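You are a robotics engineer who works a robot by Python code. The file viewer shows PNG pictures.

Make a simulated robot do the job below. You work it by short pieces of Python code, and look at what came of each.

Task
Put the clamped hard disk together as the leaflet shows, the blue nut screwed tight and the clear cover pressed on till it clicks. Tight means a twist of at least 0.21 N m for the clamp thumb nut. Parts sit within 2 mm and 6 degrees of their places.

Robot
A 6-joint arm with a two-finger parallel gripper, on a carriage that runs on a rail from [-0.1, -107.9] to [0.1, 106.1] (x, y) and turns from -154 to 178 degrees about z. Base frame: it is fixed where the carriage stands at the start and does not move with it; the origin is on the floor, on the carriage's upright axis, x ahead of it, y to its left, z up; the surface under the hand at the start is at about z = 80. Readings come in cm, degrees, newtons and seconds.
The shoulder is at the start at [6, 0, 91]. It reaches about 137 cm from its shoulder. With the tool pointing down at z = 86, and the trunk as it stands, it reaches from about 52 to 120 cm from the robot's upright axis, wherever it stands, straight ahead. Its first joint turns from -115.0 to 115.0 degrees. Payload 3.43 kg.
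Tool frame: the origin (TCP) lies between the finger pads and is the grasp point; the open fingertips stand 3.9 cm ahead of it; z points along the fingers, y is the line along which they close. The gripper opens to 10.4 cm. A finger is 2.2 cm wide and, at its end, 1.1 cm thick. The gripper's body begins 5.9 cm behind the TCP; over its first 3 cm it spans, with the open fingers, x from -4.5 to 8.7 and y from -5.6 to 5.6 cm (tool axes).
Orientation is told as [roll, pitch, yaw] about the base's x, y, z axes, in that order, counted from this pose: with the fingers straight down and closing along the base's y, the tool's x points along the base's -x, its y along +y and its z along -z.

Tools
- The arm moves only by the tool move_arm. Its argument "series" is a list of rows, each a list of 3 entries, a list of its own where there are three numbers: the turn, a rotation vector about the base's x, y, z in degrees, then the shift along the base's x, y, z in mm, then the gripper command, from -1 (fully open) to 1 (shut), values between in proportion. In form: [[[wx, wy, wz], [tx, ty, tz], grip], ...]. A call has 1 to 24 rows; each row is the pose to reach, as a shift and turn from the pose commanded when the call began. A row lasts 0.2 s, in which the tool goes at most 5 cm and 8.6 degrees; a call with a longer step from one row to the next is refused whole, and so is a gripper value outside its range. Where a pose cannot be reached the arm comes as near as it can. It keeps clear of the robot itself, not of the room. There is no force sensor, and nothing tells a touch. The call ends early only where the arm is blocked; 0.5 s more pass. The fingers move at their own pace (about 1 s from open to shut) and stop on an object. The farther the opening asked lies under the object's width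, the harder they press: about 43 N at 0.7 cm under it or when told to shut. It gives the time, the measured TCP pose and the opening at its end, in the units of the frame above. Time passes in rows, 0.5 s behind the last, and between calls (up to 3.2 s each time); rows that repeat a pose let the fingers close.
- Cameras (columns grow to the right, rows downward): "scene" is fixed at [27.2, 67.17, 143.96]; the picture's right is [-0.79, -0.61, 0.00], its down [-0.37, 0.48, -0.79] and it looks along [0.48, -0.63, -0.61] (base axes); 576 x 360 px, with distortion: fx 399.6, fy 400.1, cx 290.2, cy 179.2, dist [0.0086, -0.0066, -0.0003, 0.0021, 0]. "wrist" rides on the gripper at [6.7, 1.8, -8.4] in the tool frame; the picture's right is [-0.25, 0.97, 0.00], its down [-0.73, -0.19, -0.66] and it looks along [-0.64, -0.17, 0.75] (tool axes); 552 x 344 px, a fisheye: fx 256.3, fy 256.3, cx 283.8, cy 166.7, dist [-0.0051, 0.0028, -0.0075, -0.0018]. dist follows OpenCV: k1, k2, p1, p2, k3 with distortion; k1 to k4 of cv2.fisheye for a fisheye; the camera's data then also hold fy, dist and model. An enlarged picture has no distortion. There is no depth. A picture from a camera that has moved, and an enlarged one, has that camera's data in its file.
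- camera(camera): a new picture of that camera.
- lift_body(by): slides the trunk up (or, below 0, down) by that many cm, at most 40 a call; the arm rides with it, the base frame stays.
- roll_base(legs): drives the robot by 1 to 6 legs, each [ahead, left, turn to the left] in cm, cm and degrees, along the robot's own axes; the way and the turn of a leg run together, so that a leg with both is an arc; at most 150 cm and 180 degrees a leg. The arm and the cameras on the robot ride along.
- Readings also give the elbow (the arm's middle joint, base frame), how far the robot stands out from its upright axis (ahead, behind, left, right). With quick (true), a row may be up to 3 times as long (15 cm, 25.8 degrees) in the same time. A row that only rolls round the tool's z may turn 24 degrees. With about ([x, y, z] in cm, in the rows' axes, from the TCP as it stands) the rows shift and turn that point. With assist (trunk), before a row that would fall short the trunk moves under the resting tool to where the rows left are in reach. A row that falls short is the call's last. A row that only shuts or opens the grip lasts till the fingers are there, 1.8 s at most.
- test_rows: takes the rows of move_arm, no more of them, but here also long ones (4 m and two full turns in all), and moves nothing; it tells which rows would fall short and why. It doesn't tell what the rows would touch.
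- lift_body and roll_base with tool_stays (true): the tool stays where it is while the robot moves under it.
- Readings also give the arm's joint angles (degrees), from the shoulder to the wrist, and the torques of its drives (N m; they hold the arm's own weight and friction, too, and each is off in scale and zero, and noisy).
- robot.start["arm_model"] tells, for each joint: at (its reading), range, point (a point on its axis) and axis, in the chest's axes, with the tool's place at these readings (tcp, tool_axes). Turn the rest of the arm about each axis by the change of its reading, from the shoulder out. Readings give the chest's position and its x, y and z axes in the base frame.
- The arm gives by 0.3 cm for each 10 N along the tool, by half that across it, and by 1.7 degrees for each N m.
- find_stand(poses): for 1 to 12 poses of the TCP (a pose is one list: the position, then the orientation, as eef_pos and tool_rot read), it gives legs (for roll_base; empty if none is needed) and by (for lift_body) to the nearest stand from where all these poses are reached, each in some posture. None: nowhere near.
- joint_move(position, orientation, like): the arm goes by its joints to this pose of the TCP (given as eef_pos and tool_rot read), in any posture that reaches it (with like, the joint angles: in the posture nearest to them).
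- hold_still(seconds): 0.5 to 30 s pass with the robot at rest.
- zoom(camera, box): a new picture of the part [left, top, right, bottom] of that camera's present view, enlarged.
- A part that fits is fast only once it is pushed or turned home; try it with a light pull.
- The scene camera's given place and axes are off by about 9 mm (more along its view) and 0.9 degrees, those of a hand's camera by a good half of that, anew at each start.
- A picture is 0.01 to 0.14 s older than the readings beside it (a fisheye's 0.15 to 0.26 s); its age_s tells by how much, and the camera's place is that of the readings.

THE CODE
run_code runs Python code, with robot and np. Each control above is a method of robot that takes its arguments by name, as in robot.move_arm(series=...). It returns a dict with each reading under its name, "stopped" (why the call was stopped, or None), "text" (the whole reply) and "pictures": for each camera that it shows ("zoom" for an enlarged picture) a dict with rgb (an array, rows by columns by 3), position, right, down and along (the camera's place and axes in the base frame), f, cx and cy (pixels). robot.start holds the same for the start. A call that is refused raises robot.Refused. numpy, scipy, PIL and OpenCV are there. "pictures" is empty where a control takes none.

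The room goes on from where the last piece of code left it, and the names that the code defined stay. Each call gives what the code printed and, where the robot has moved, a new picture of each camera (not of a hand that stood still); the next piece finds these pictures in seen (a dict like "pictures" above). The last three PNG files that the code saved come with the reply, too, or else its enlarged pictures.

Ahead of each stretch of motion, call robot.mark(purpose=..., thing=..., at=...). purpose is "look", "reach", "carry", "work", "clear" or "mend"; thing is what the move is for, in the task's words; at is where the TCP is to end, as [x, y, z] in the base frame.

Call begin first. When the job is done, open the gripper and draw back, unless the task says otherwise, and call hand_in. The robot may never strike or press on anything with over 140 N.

Request:
begin()

```text
The code runs in /workdir/runs/start0.
clock: 0.0
eef_pos: [68.25, -19.84, 112.9]
tool_rot: [0.0, 0.0, 0.0]
gripper_width: 10.38
joint angles: [17.6, 16.7, 0.0, 106.6, 0.0, 56.7, -17.6]
joint torques: [1.88, -41.63, 2.05, -12.61, -0.06, -0.52, 0.16]
elbow: [29.22, -7.54, 155.58]
trunk travel left (down, up): [-52.5, 46.5]
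robot x, y, heading: [0.1, -0.13, -0.0]
stands out: [75.0, 26.5, 129.1, 130.9]
chest position: [-0.0, -0.08, 90.89]
chest axes: [[1.0, 0.0, 0.0], [0.0, 1.0, 0.0], [0.0, 0.0, 1.0]]
at 0 s; pictures: scene, wrist
```

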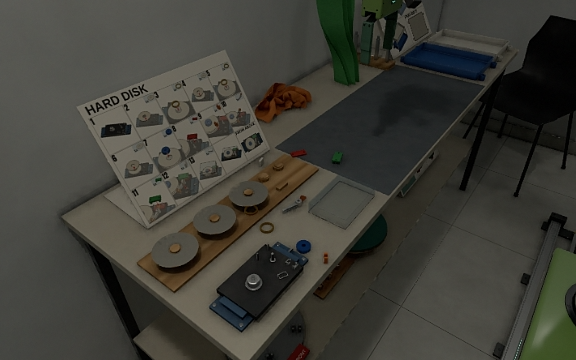

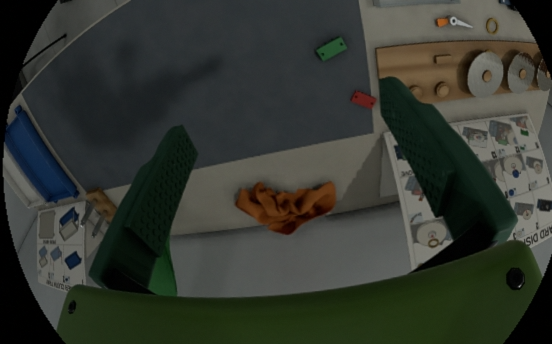

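```python
from PIL import Image
import cv2
print(robot.start.keys())
print(robot.start['arm_model'])
def sv(p,name,gain=1.0):
    a=p['rgb'] if isinstance(p,dict) else p
    a=np.clip(255*(a/255.*gain)**0.8,0,255).astype(np.uint8)
    Image.fromarray(a).save(name)
r=robot.zoom(camera='scene',box=[70,40,290,235]); p=r['pictures']['zoom']; print(p['rgb'].shape, {k:v for k,v in p.items() if k!='rgb'})
sv(p,'a.png',1.8)
r=robot.zoom(camera='scene',box=[130,140,390,340]); sv(r['pictures']['zoom'],'b.png',1.8)
```

```text
dict_keys(['stopped', 'text', 'clock', 'eef_pos', 'tool_rot', 'gripper_width', 'joint angles', 'joint torques', 'elbow', 'trunk travel left (down, up)', 'robot x, y, heading', 'stands out', 'chest position', 'chest axes', 'pictures', 'arm_model'])
{'at': [17.62, 16.73, 0.0, 106.56, 0.0, 56.72, -17.62], 'range': [[-112.0, 112.0], [-18.0, 155.0], [0.0, 0.0], [2.0, 147.0], [-164.0, 164.0], [-115.0, 115.0], [-172.0, 172.0]], 'point': [[6.0, 0.0, -10.0], [6.0, 0.0, 0.0], [11.68, -1.8, 19.82], [29.16, -7.36, 64.74], [43.32, -11.86, 60.55], [68.24, -19.77, 43.38], [68.24, -19.77, 36.38]], 'axis': [[0.0, 0.0, -1.0], [0.3028, 0.9531, 0.0], [0.0, 0.0, 0.0], [0.3028, 0.9531, 0.0], [0.7967, -0.2531, -0.5488], [0.3027, 0.9531, -0.0001], [0.0, -0.0001, -1.0]], 'slides': [False, False, False, False, False, False, False], 'tcp': [68.24, -19.77, 21.93], 'tool_axes': [[-1.0, 0.0, 0.0], [0.0, 1.0, -0.0001], [0.0, -0.0001, -1.0]]}
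(358, 576, 3) {'position': array([ 27.2 ,  67.17, 143.96]), 'right': array([-0.7912, -0.6116,  0.    ]), 'down': array([-0.3746,  0.4846, -0.7905]), 'along': array([ 0.4835, -0.6254, -0.6125]), 'f': 735.6, 'cx': 491.1, 'cy': 255.7, 'age_s': 0.073}
at 0 s; pictures: a.png, b.png
```

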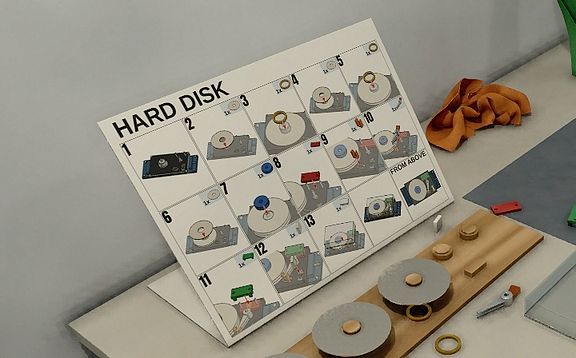

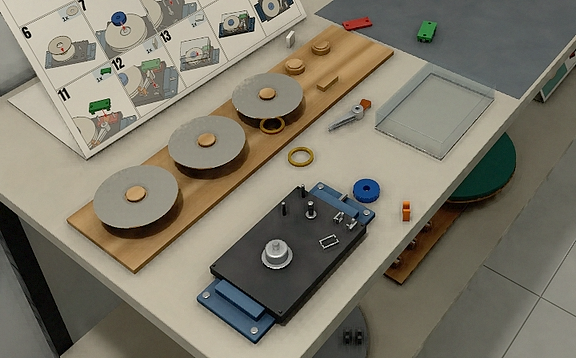

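```python
def zm(box,name,cam='scene',gain=1.8,scale=2):
    r=robot.zoom(camera=cam,box=box); p=r['pictures']['zoom']
    a=p['rgb']
    a=cv2.resize(a,None,fx=scale,fy=scale,interpolation=cv2.INTER_CUBIC)
    sv(a,name,gain); return p
zm([85,85,175,145],'a.png');zm([160,60,250,120],'b.png');zm([105,130,195,190],'c.png')
```

```text
at 0 s; pictures: a.png, b.png, c.png
```

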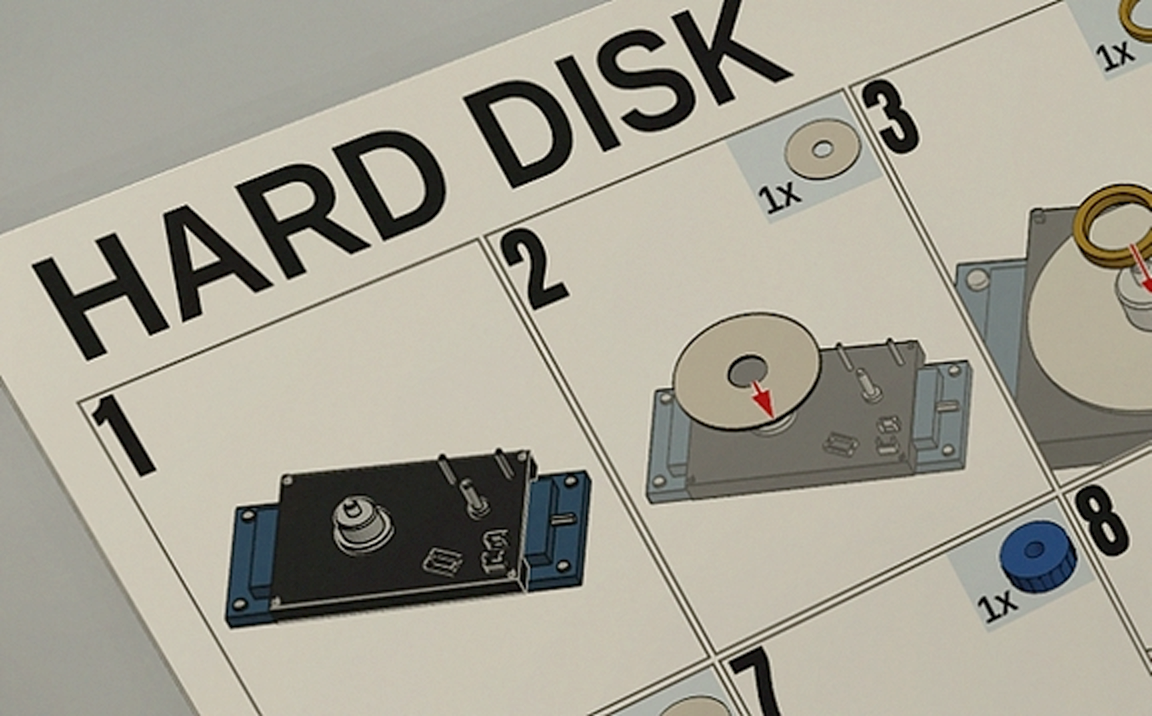

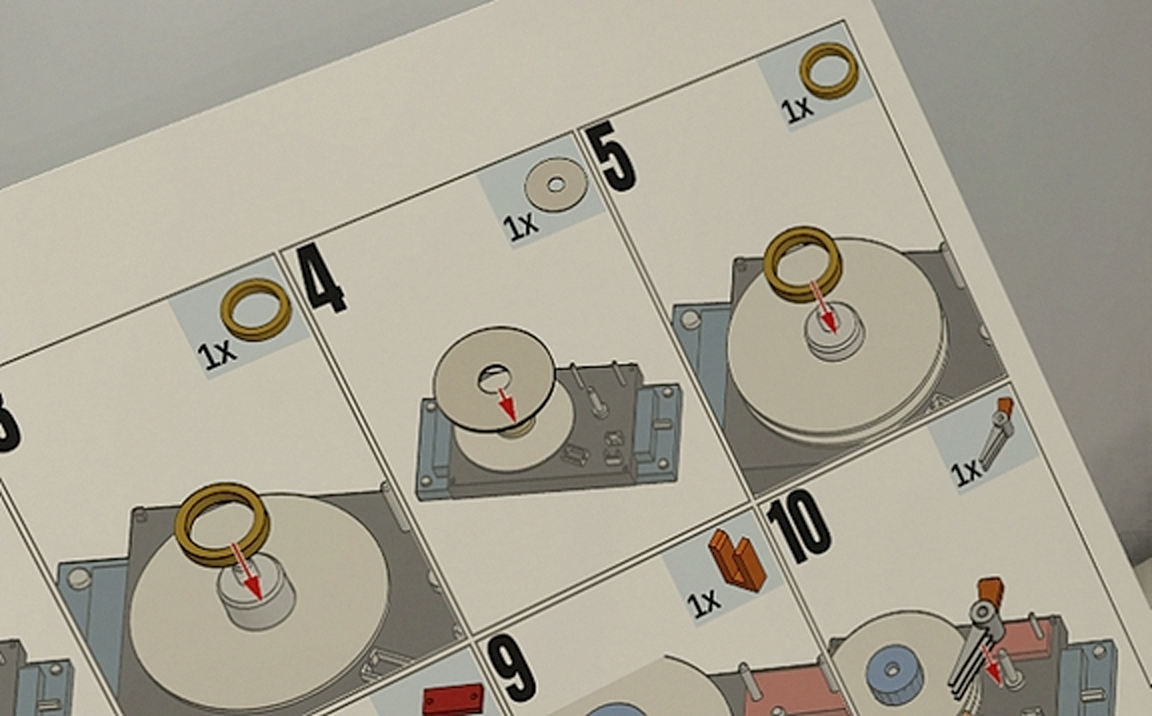

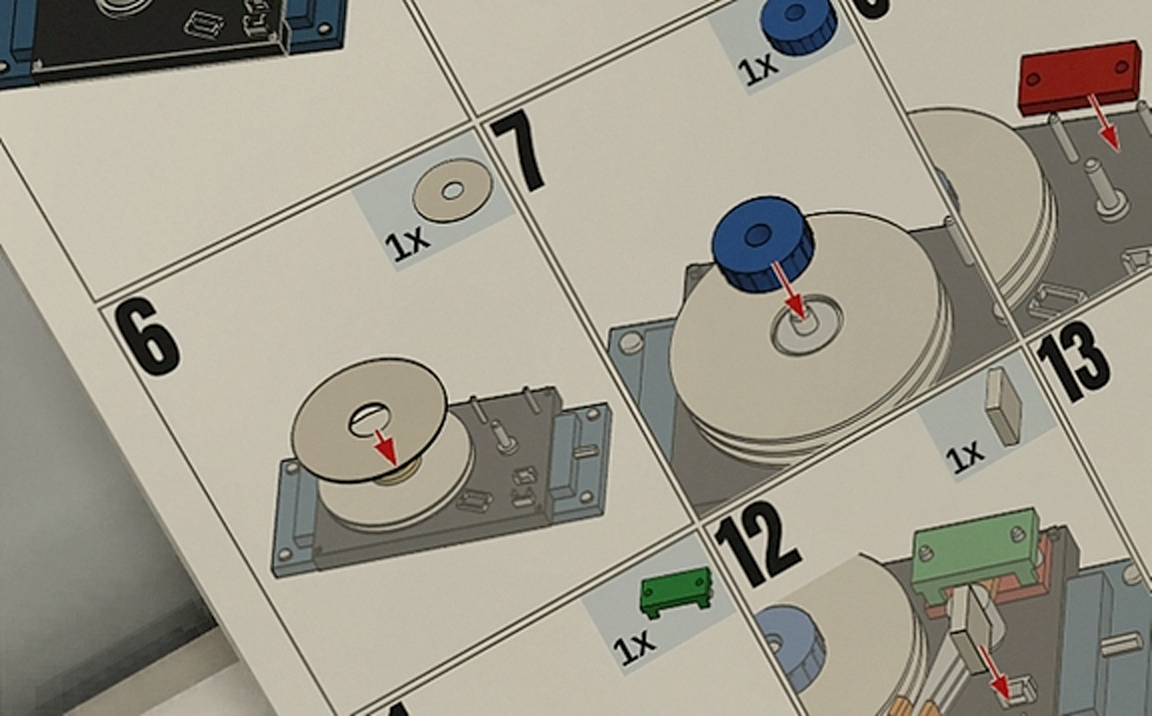

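```python
zm([170,95,260,155],'a.png');zm([125,165,215,225],'b.png');zm([185,125,275,185],'c.png')
```

```text
at 0 s; pictures: a.png, b.png, c.png
```

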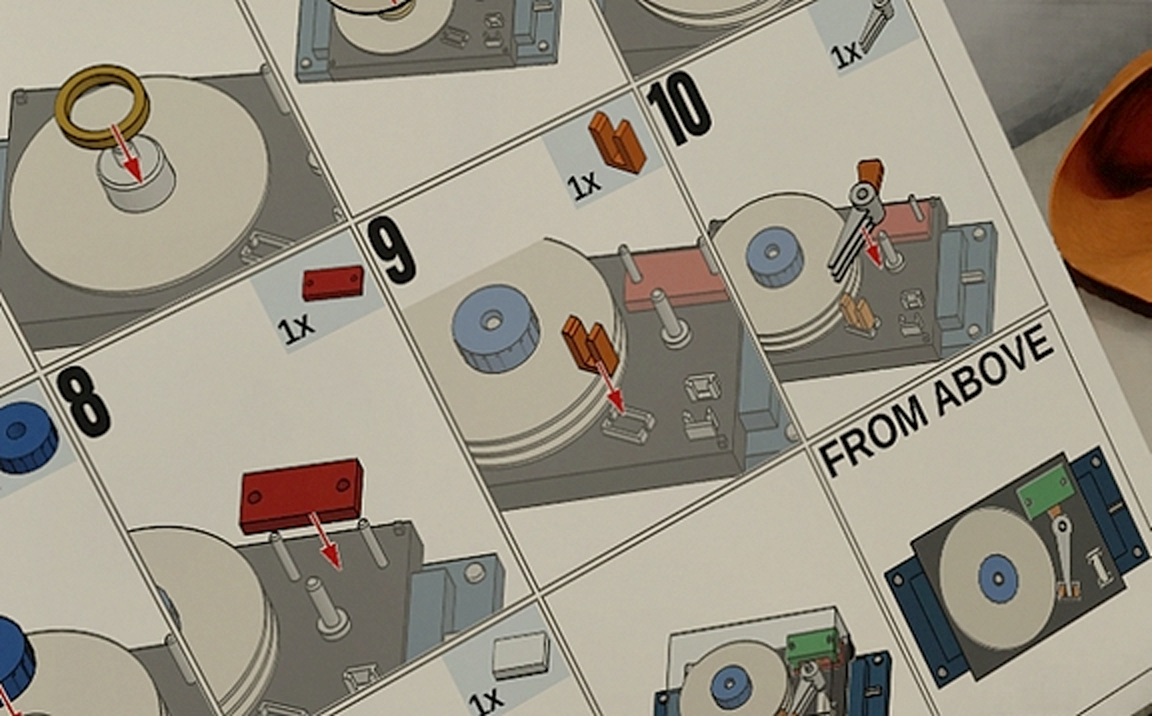

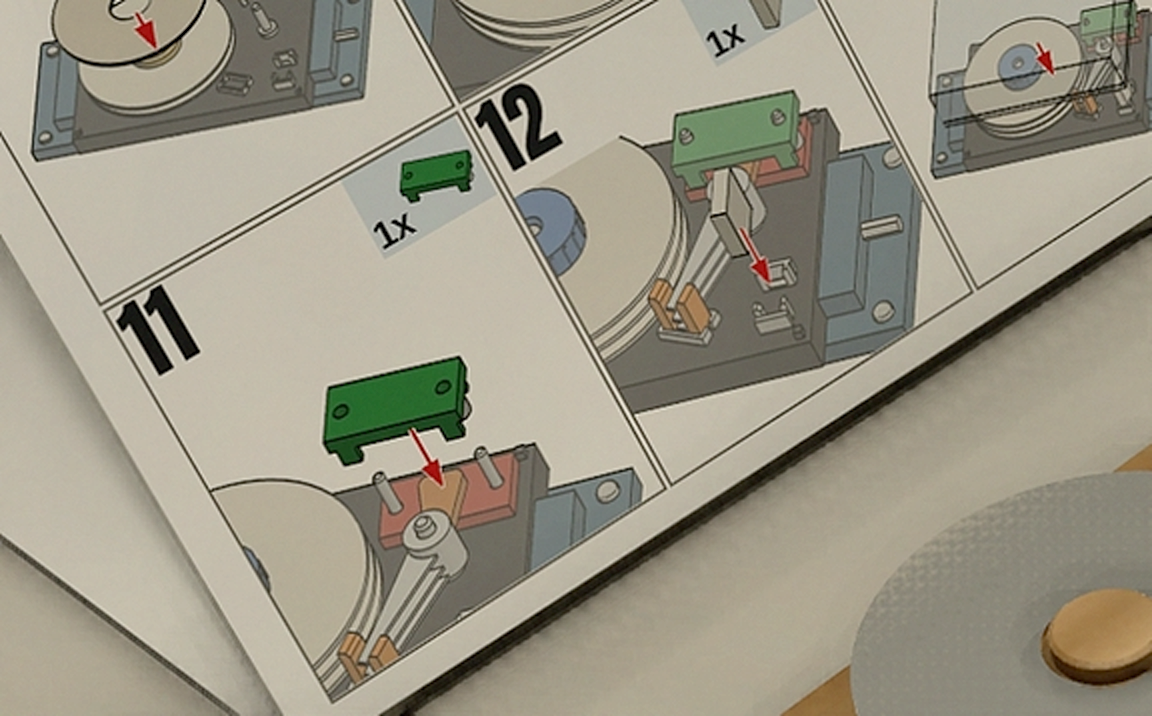

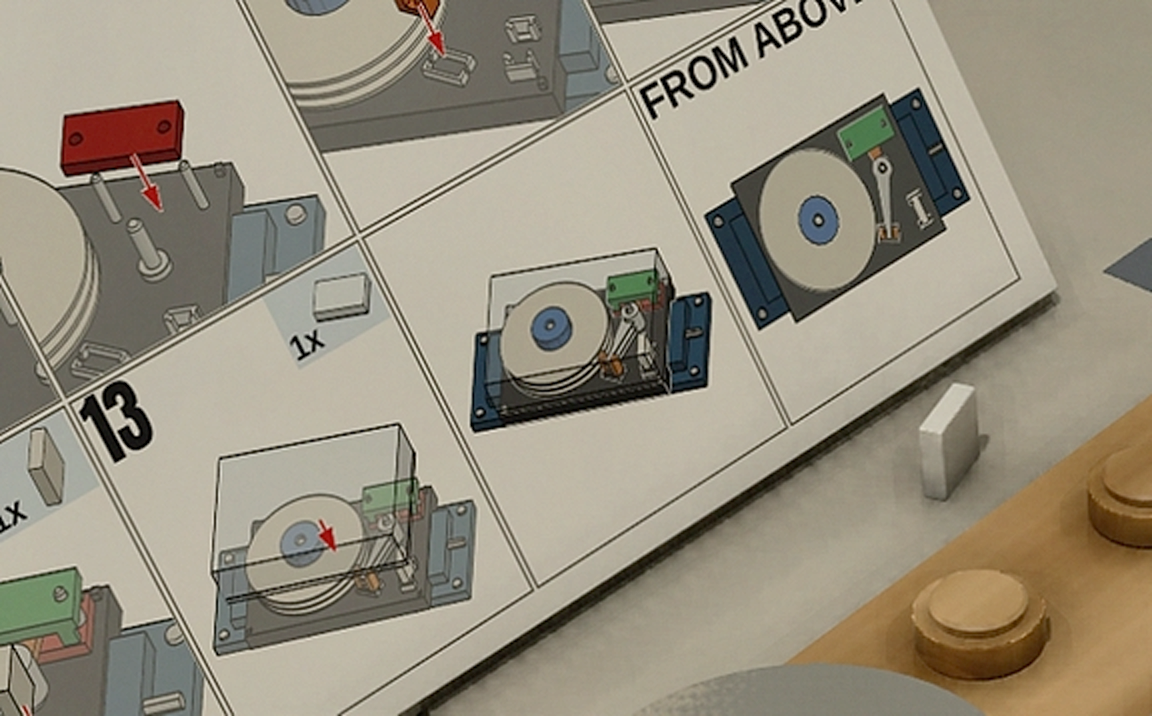

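```python
zm([230,232,326,292],'a.png');zm([200,265,296,325],'b.png');zm([240,180,336,240],'c.png')
```

```text
at 0 s; pictures: a.png, b.png, c.png
```

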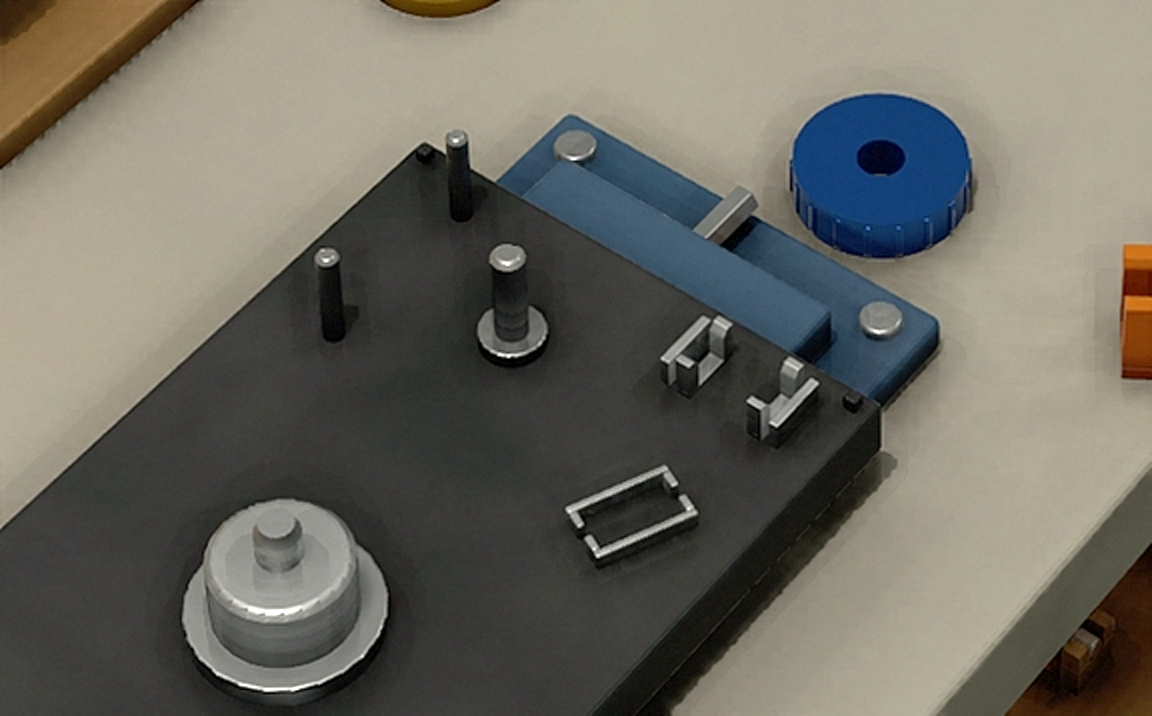

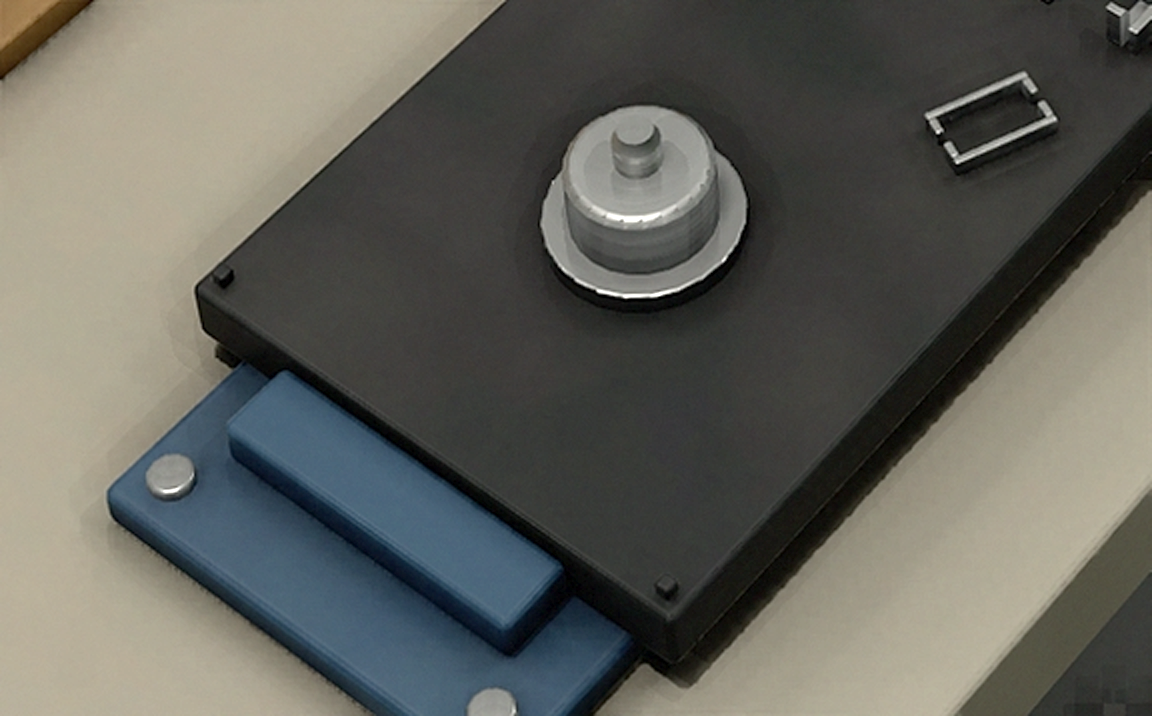

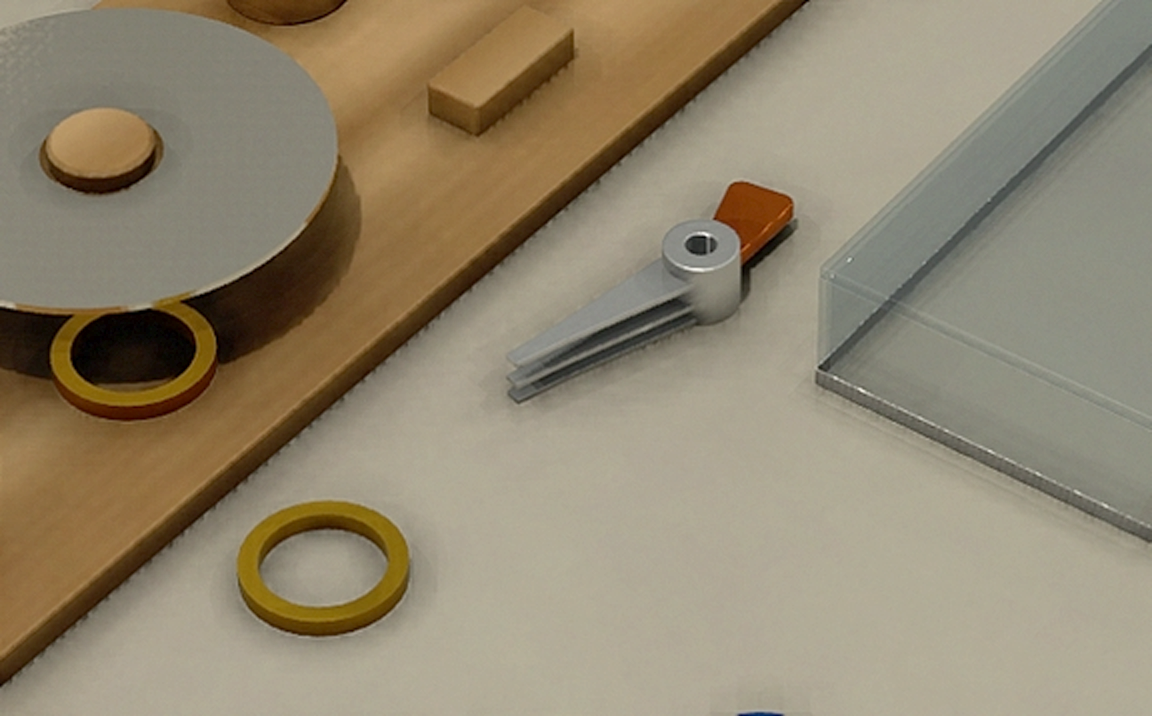

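```python
zm([290,170,386,230],'a.png');zm([255,135,351,195],'b.png');zm([145,200,255,280],'c.png')
```

```text
at 0 s; pictures: a.png, b.png, c.png
```

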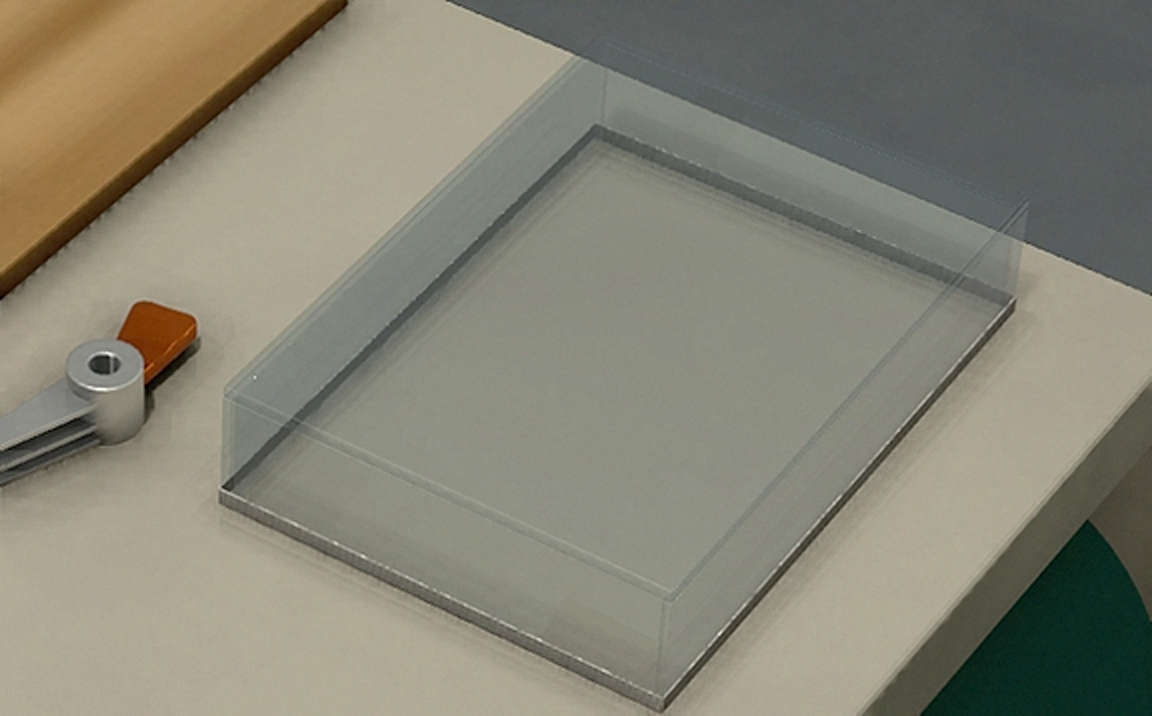

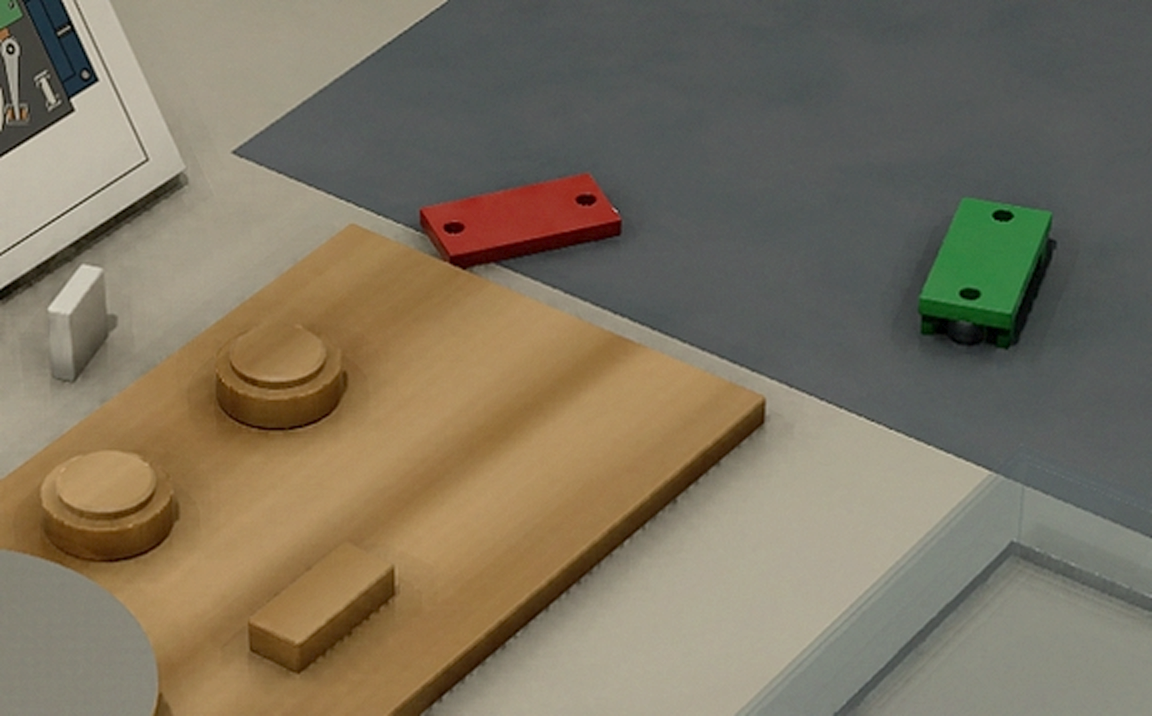

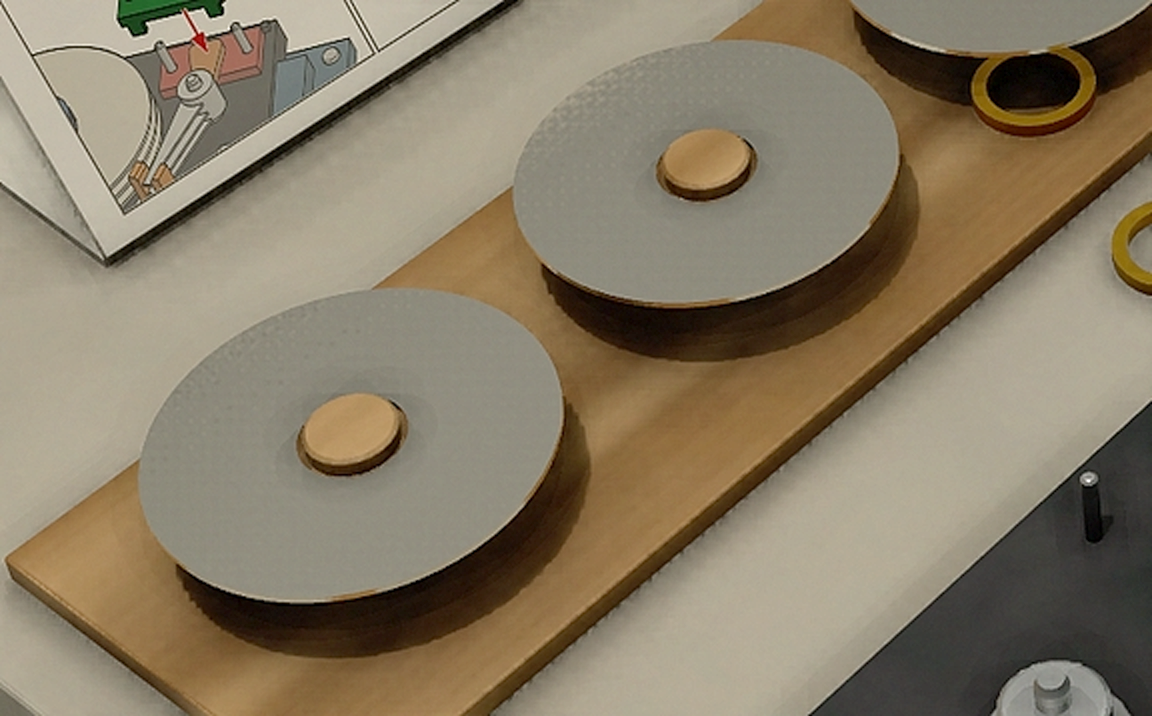

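```python
w=robot.start['pictures']['wrist']; s=robot.start['pictures']['scene']
print({k:v for k,v in w.items() if k!='rgb'}); print({k:v for k,v in s.items() if k!='rgb'})
pw1=zm([305,25,397,125],'a.png',cam='wrist')
pw2=zm([400,0,520,100],'b.png',cam='wrist')
print({k:v for k,v in pw1.items() if k!='rgb'},pw1['rgb'].shape)
ps=zm([290,220,386,280],'c.png')
```

```text
{'position': array([ 61.52, -17.95, 121.31]), 'right': array([0.252 , 0.9677, 0.0012]), 'down': array([ 0.7297, -0.1908,  0.6566]), 'along': array([ 0.6357, -0.1646, -0.7542]), 'f': 256.3, 'cx': 283.8, 'cy': 166.7, 'fy': 256.3, 'dist': array([-0.0051,  0.0028, -0.0075, -0.0018]), 'model': 'fisheye', 'age_s': 0.201}
{'position': array([ 27.2 ,  67.17, 143.96]), 'right': array([-0.7912, -0.6116,  0.    ]), 'down': array([-0.3746,  0.4846, -0.7905]), 'along': array([ 0.4835, -0.6254, -0.6125]), 'f': 399.6, 'cx': 290.2, 'cy': 179.2, 'fy': 400.1, 'dist': array([ 0.0086, -0.0066, -0.0003,  0.0021,  0.    ]), 'model': 'radial', 'age_s': 0.073}
{'position': array([ 61.52, -17.95, 121.31]), 'right': array([0.252 , 0.9677, 0.0012]), 'down': array([ 0.7297, -0.1908,  0.6566]), 'along': array([ 0.6357, -0.1646, -0.7542]), 'f': 1089.3, 'cx': -61.7, 'cy': 731.0, 'age_s': 0.201} (552, 552, 3)
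at 0 s; pictures: a.png, b.png, c.png
```

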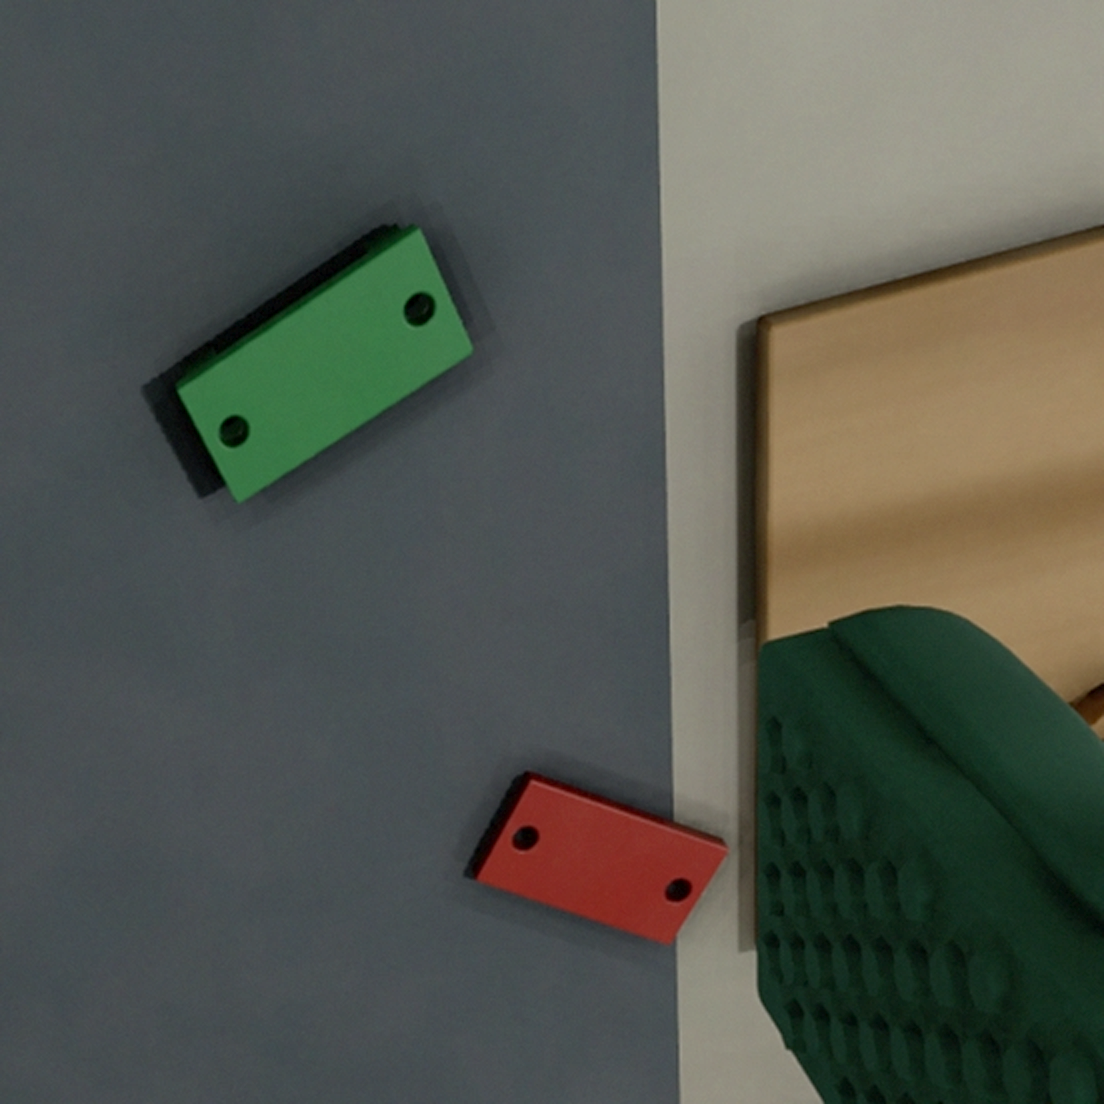

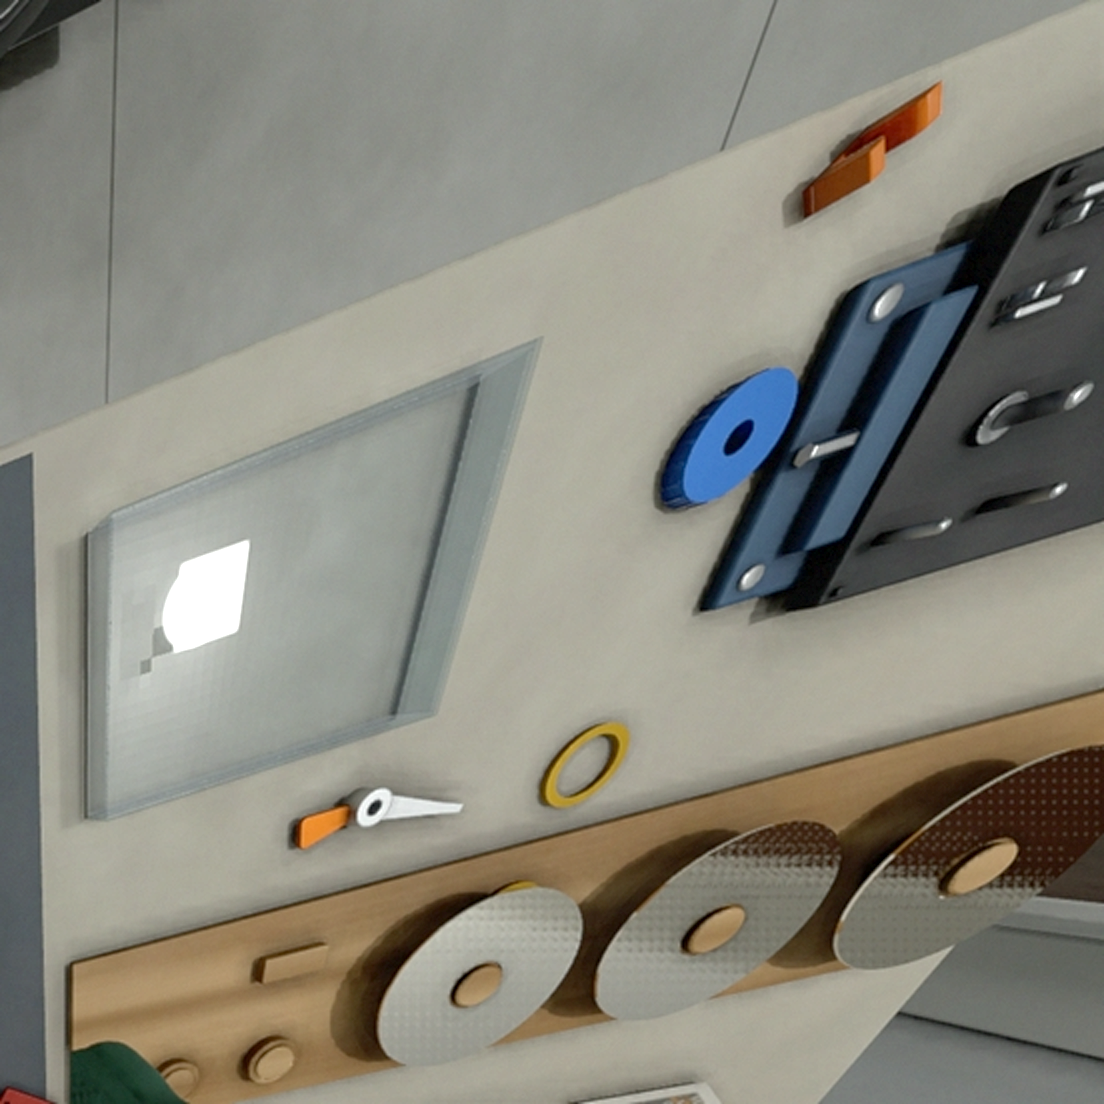

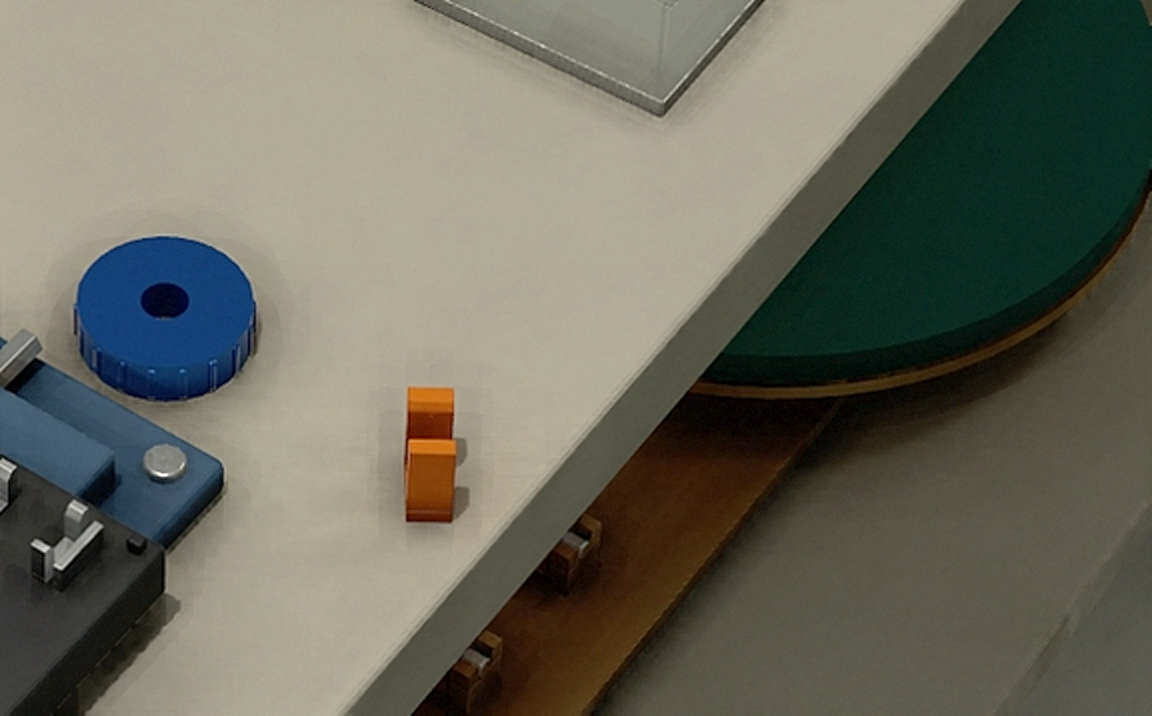

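```python
from scipy.spatial.transform import Rotation as Rot
from scipy.optimize import least_squares
np.set_printoptions(precision=3,suppress=True,linewidth=160)
def ray(p,u,v,sc=2):
    u=(u+0.5)/sc-0.5; v=(v+0.5)/sc-0.5
    d=p['along']+p['right']*(u-p['cx'])/p['f']+p['down']*(v-p['cy'])/p['f']
    return np.array(p['position']),d/np.linalg.norm(d)
def onz(p,u,v,z,sc=2):
    o,d=ray(p,u,v,sc); return o+d*(z-o[2])/d[2]
def tri(rs):
    A=np.zeros((3,3));b=np.zeros(3)
    for o,d in rs:
        M=np.eye(3)-np.outer(d,d);A+=M;b+=M@o
    x=np.linalg.solve(A,b)
    return x,[round(float(np.linalg.norm(np.cross(x-o,d))),3) for o,d in rs]
Z=lambda box,cam='scene': robot.zoom(camera=cam,box=box)['pictures']['zoom']
sA=Z([230,232,326,292]); sB=Z([200,265,296,325]); sC=Z([240,180,336,240]); sD=Z([290,170,386,230]); sE=Z([255,135,351,195]); sF=Z([145,200,255,280]); sG=ps
pairs={'g1':((sE,1002,215),(pw1,233,431)),'g2':((sE,970,293),(pw1,419,309)),'r1':((sE,586,200),(pw1,525,837)),'r2':((sE,454,228),(pw1,678,889)),
'traycorner':((sE,765,398),(pw1,765,322)),'nut':((sA,881,157),(pw2,738,436)),'bolt1':((sA,575,145),(pw2,753,577)),'bolt2':((sA,881,318),(pw2,887,302)),
'pin1':((sA,457,137),(pw2,944,524)),'pin2':((sA,327,256),(pw2,1060,489)),'pivot':((sA,507,256),(pw2,1083,392)),'armhole':((sC,701,243),(pw2,374,807)),'ring':((sC,323,560),(pw2,587,764)),
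'peg3':((sC,101,142),(pw2,480,983)),'peg2':((sF,707,157),(pw2,716,929)),'peg1':((sF,352,428),(pw2,982,866)),'covcorner':((sD,665,600),(pw2,541,339))}
for k,(a,b) in pairs.items(): print(k,*tri([ray(*a),ray(*b)]))
print('cover',[onz(sD,*q,80) for q in [(220,503),(662,712),(1016,310),(597,135)]])
c=np.array([onz(sD,*q,80) for q in [(220,503),(662,712),(1016,310),(597,135)]]); print(np.linalg.norm(c-np.roll(c,1,0),axis=1))
```

```text
g1 [ 73.757 -14.868  81.088] [0.278, 0.278]
g2 [ 72.589 -11.595  81.174] [0.301, 0.301]
r1 [ 82.729 -10.37   80.424] [0.482, 0.482]
r2 [84.538 -7.486 80.478] [0.54, 0.54]
traycorner [74.362 -5.883 80.742] [0.329, 0.329]
nut [60.953 19.514 81.37 ] [0.385, 0.385]
bolt1 [65.506 22.623 81.459] [0.506, 0.506]
bolt2 [58.74  22.586 81.476] [0.412, 0.412]
pin1 [65.403 25.798 84.426] [0.497, 0.497]
pin2 [65.395 29.167 84.49 ] [0.54, 0.54]
pivot [62.853 27.512 84.687] [0.474, 0.474]
armhole [70.196  8.961 81.81 ] [0.42, 0.42]
ring [71.15  19.617 80.827] [0.512, 0.512]
peg3 [79.995 15.794 84.159] [0.578, 0.578]
peg2 [79.929 26.829 84.265] [0.687, 0.687]
peg1 [79.819 37.88  84.324] [0.753, 0.753]
covcorner [56.814  9.485 83.303] [0.223, 0.223]
cover [array([66.604,  9.303, 80.   ]), array([56.641,  8.935, 80.   ]), array([56.989, -5.598, 80.   ]), array([67.012, -5.293, 80.   ])]
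[14.602  9.969 14.538 10.027]
at 0 s; pictures: 022_zoom.png, 023_zoom.png, 024_zoom.png
```

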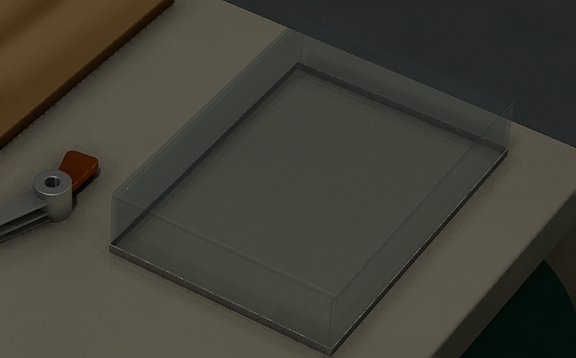

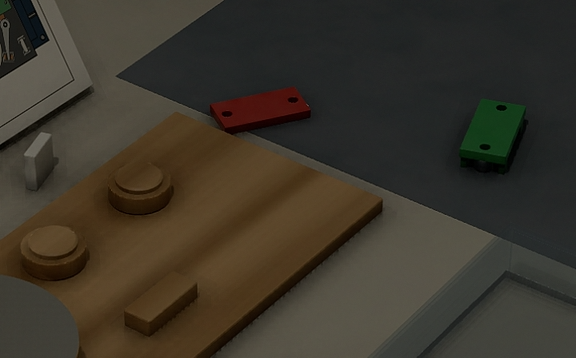

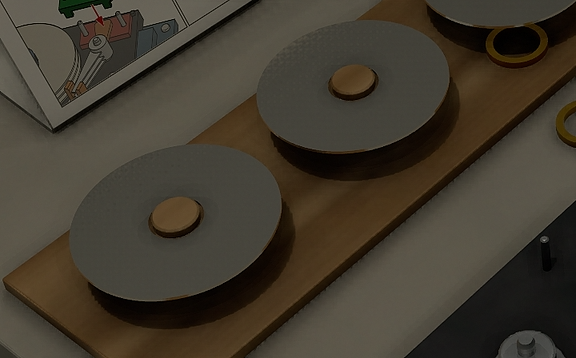

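```python
sH=zm([300,0,430,95],'a.png',gain=2.5)
wF1=zm([80,110,250,300],'b.png',cam='wrist',gain=2.5)
wF2=zm([350,60,530,270],'c.png',cam='wrist',gain=2.5)
```

```text
at 0 s; pictures: a.png, b.png, c.png
```

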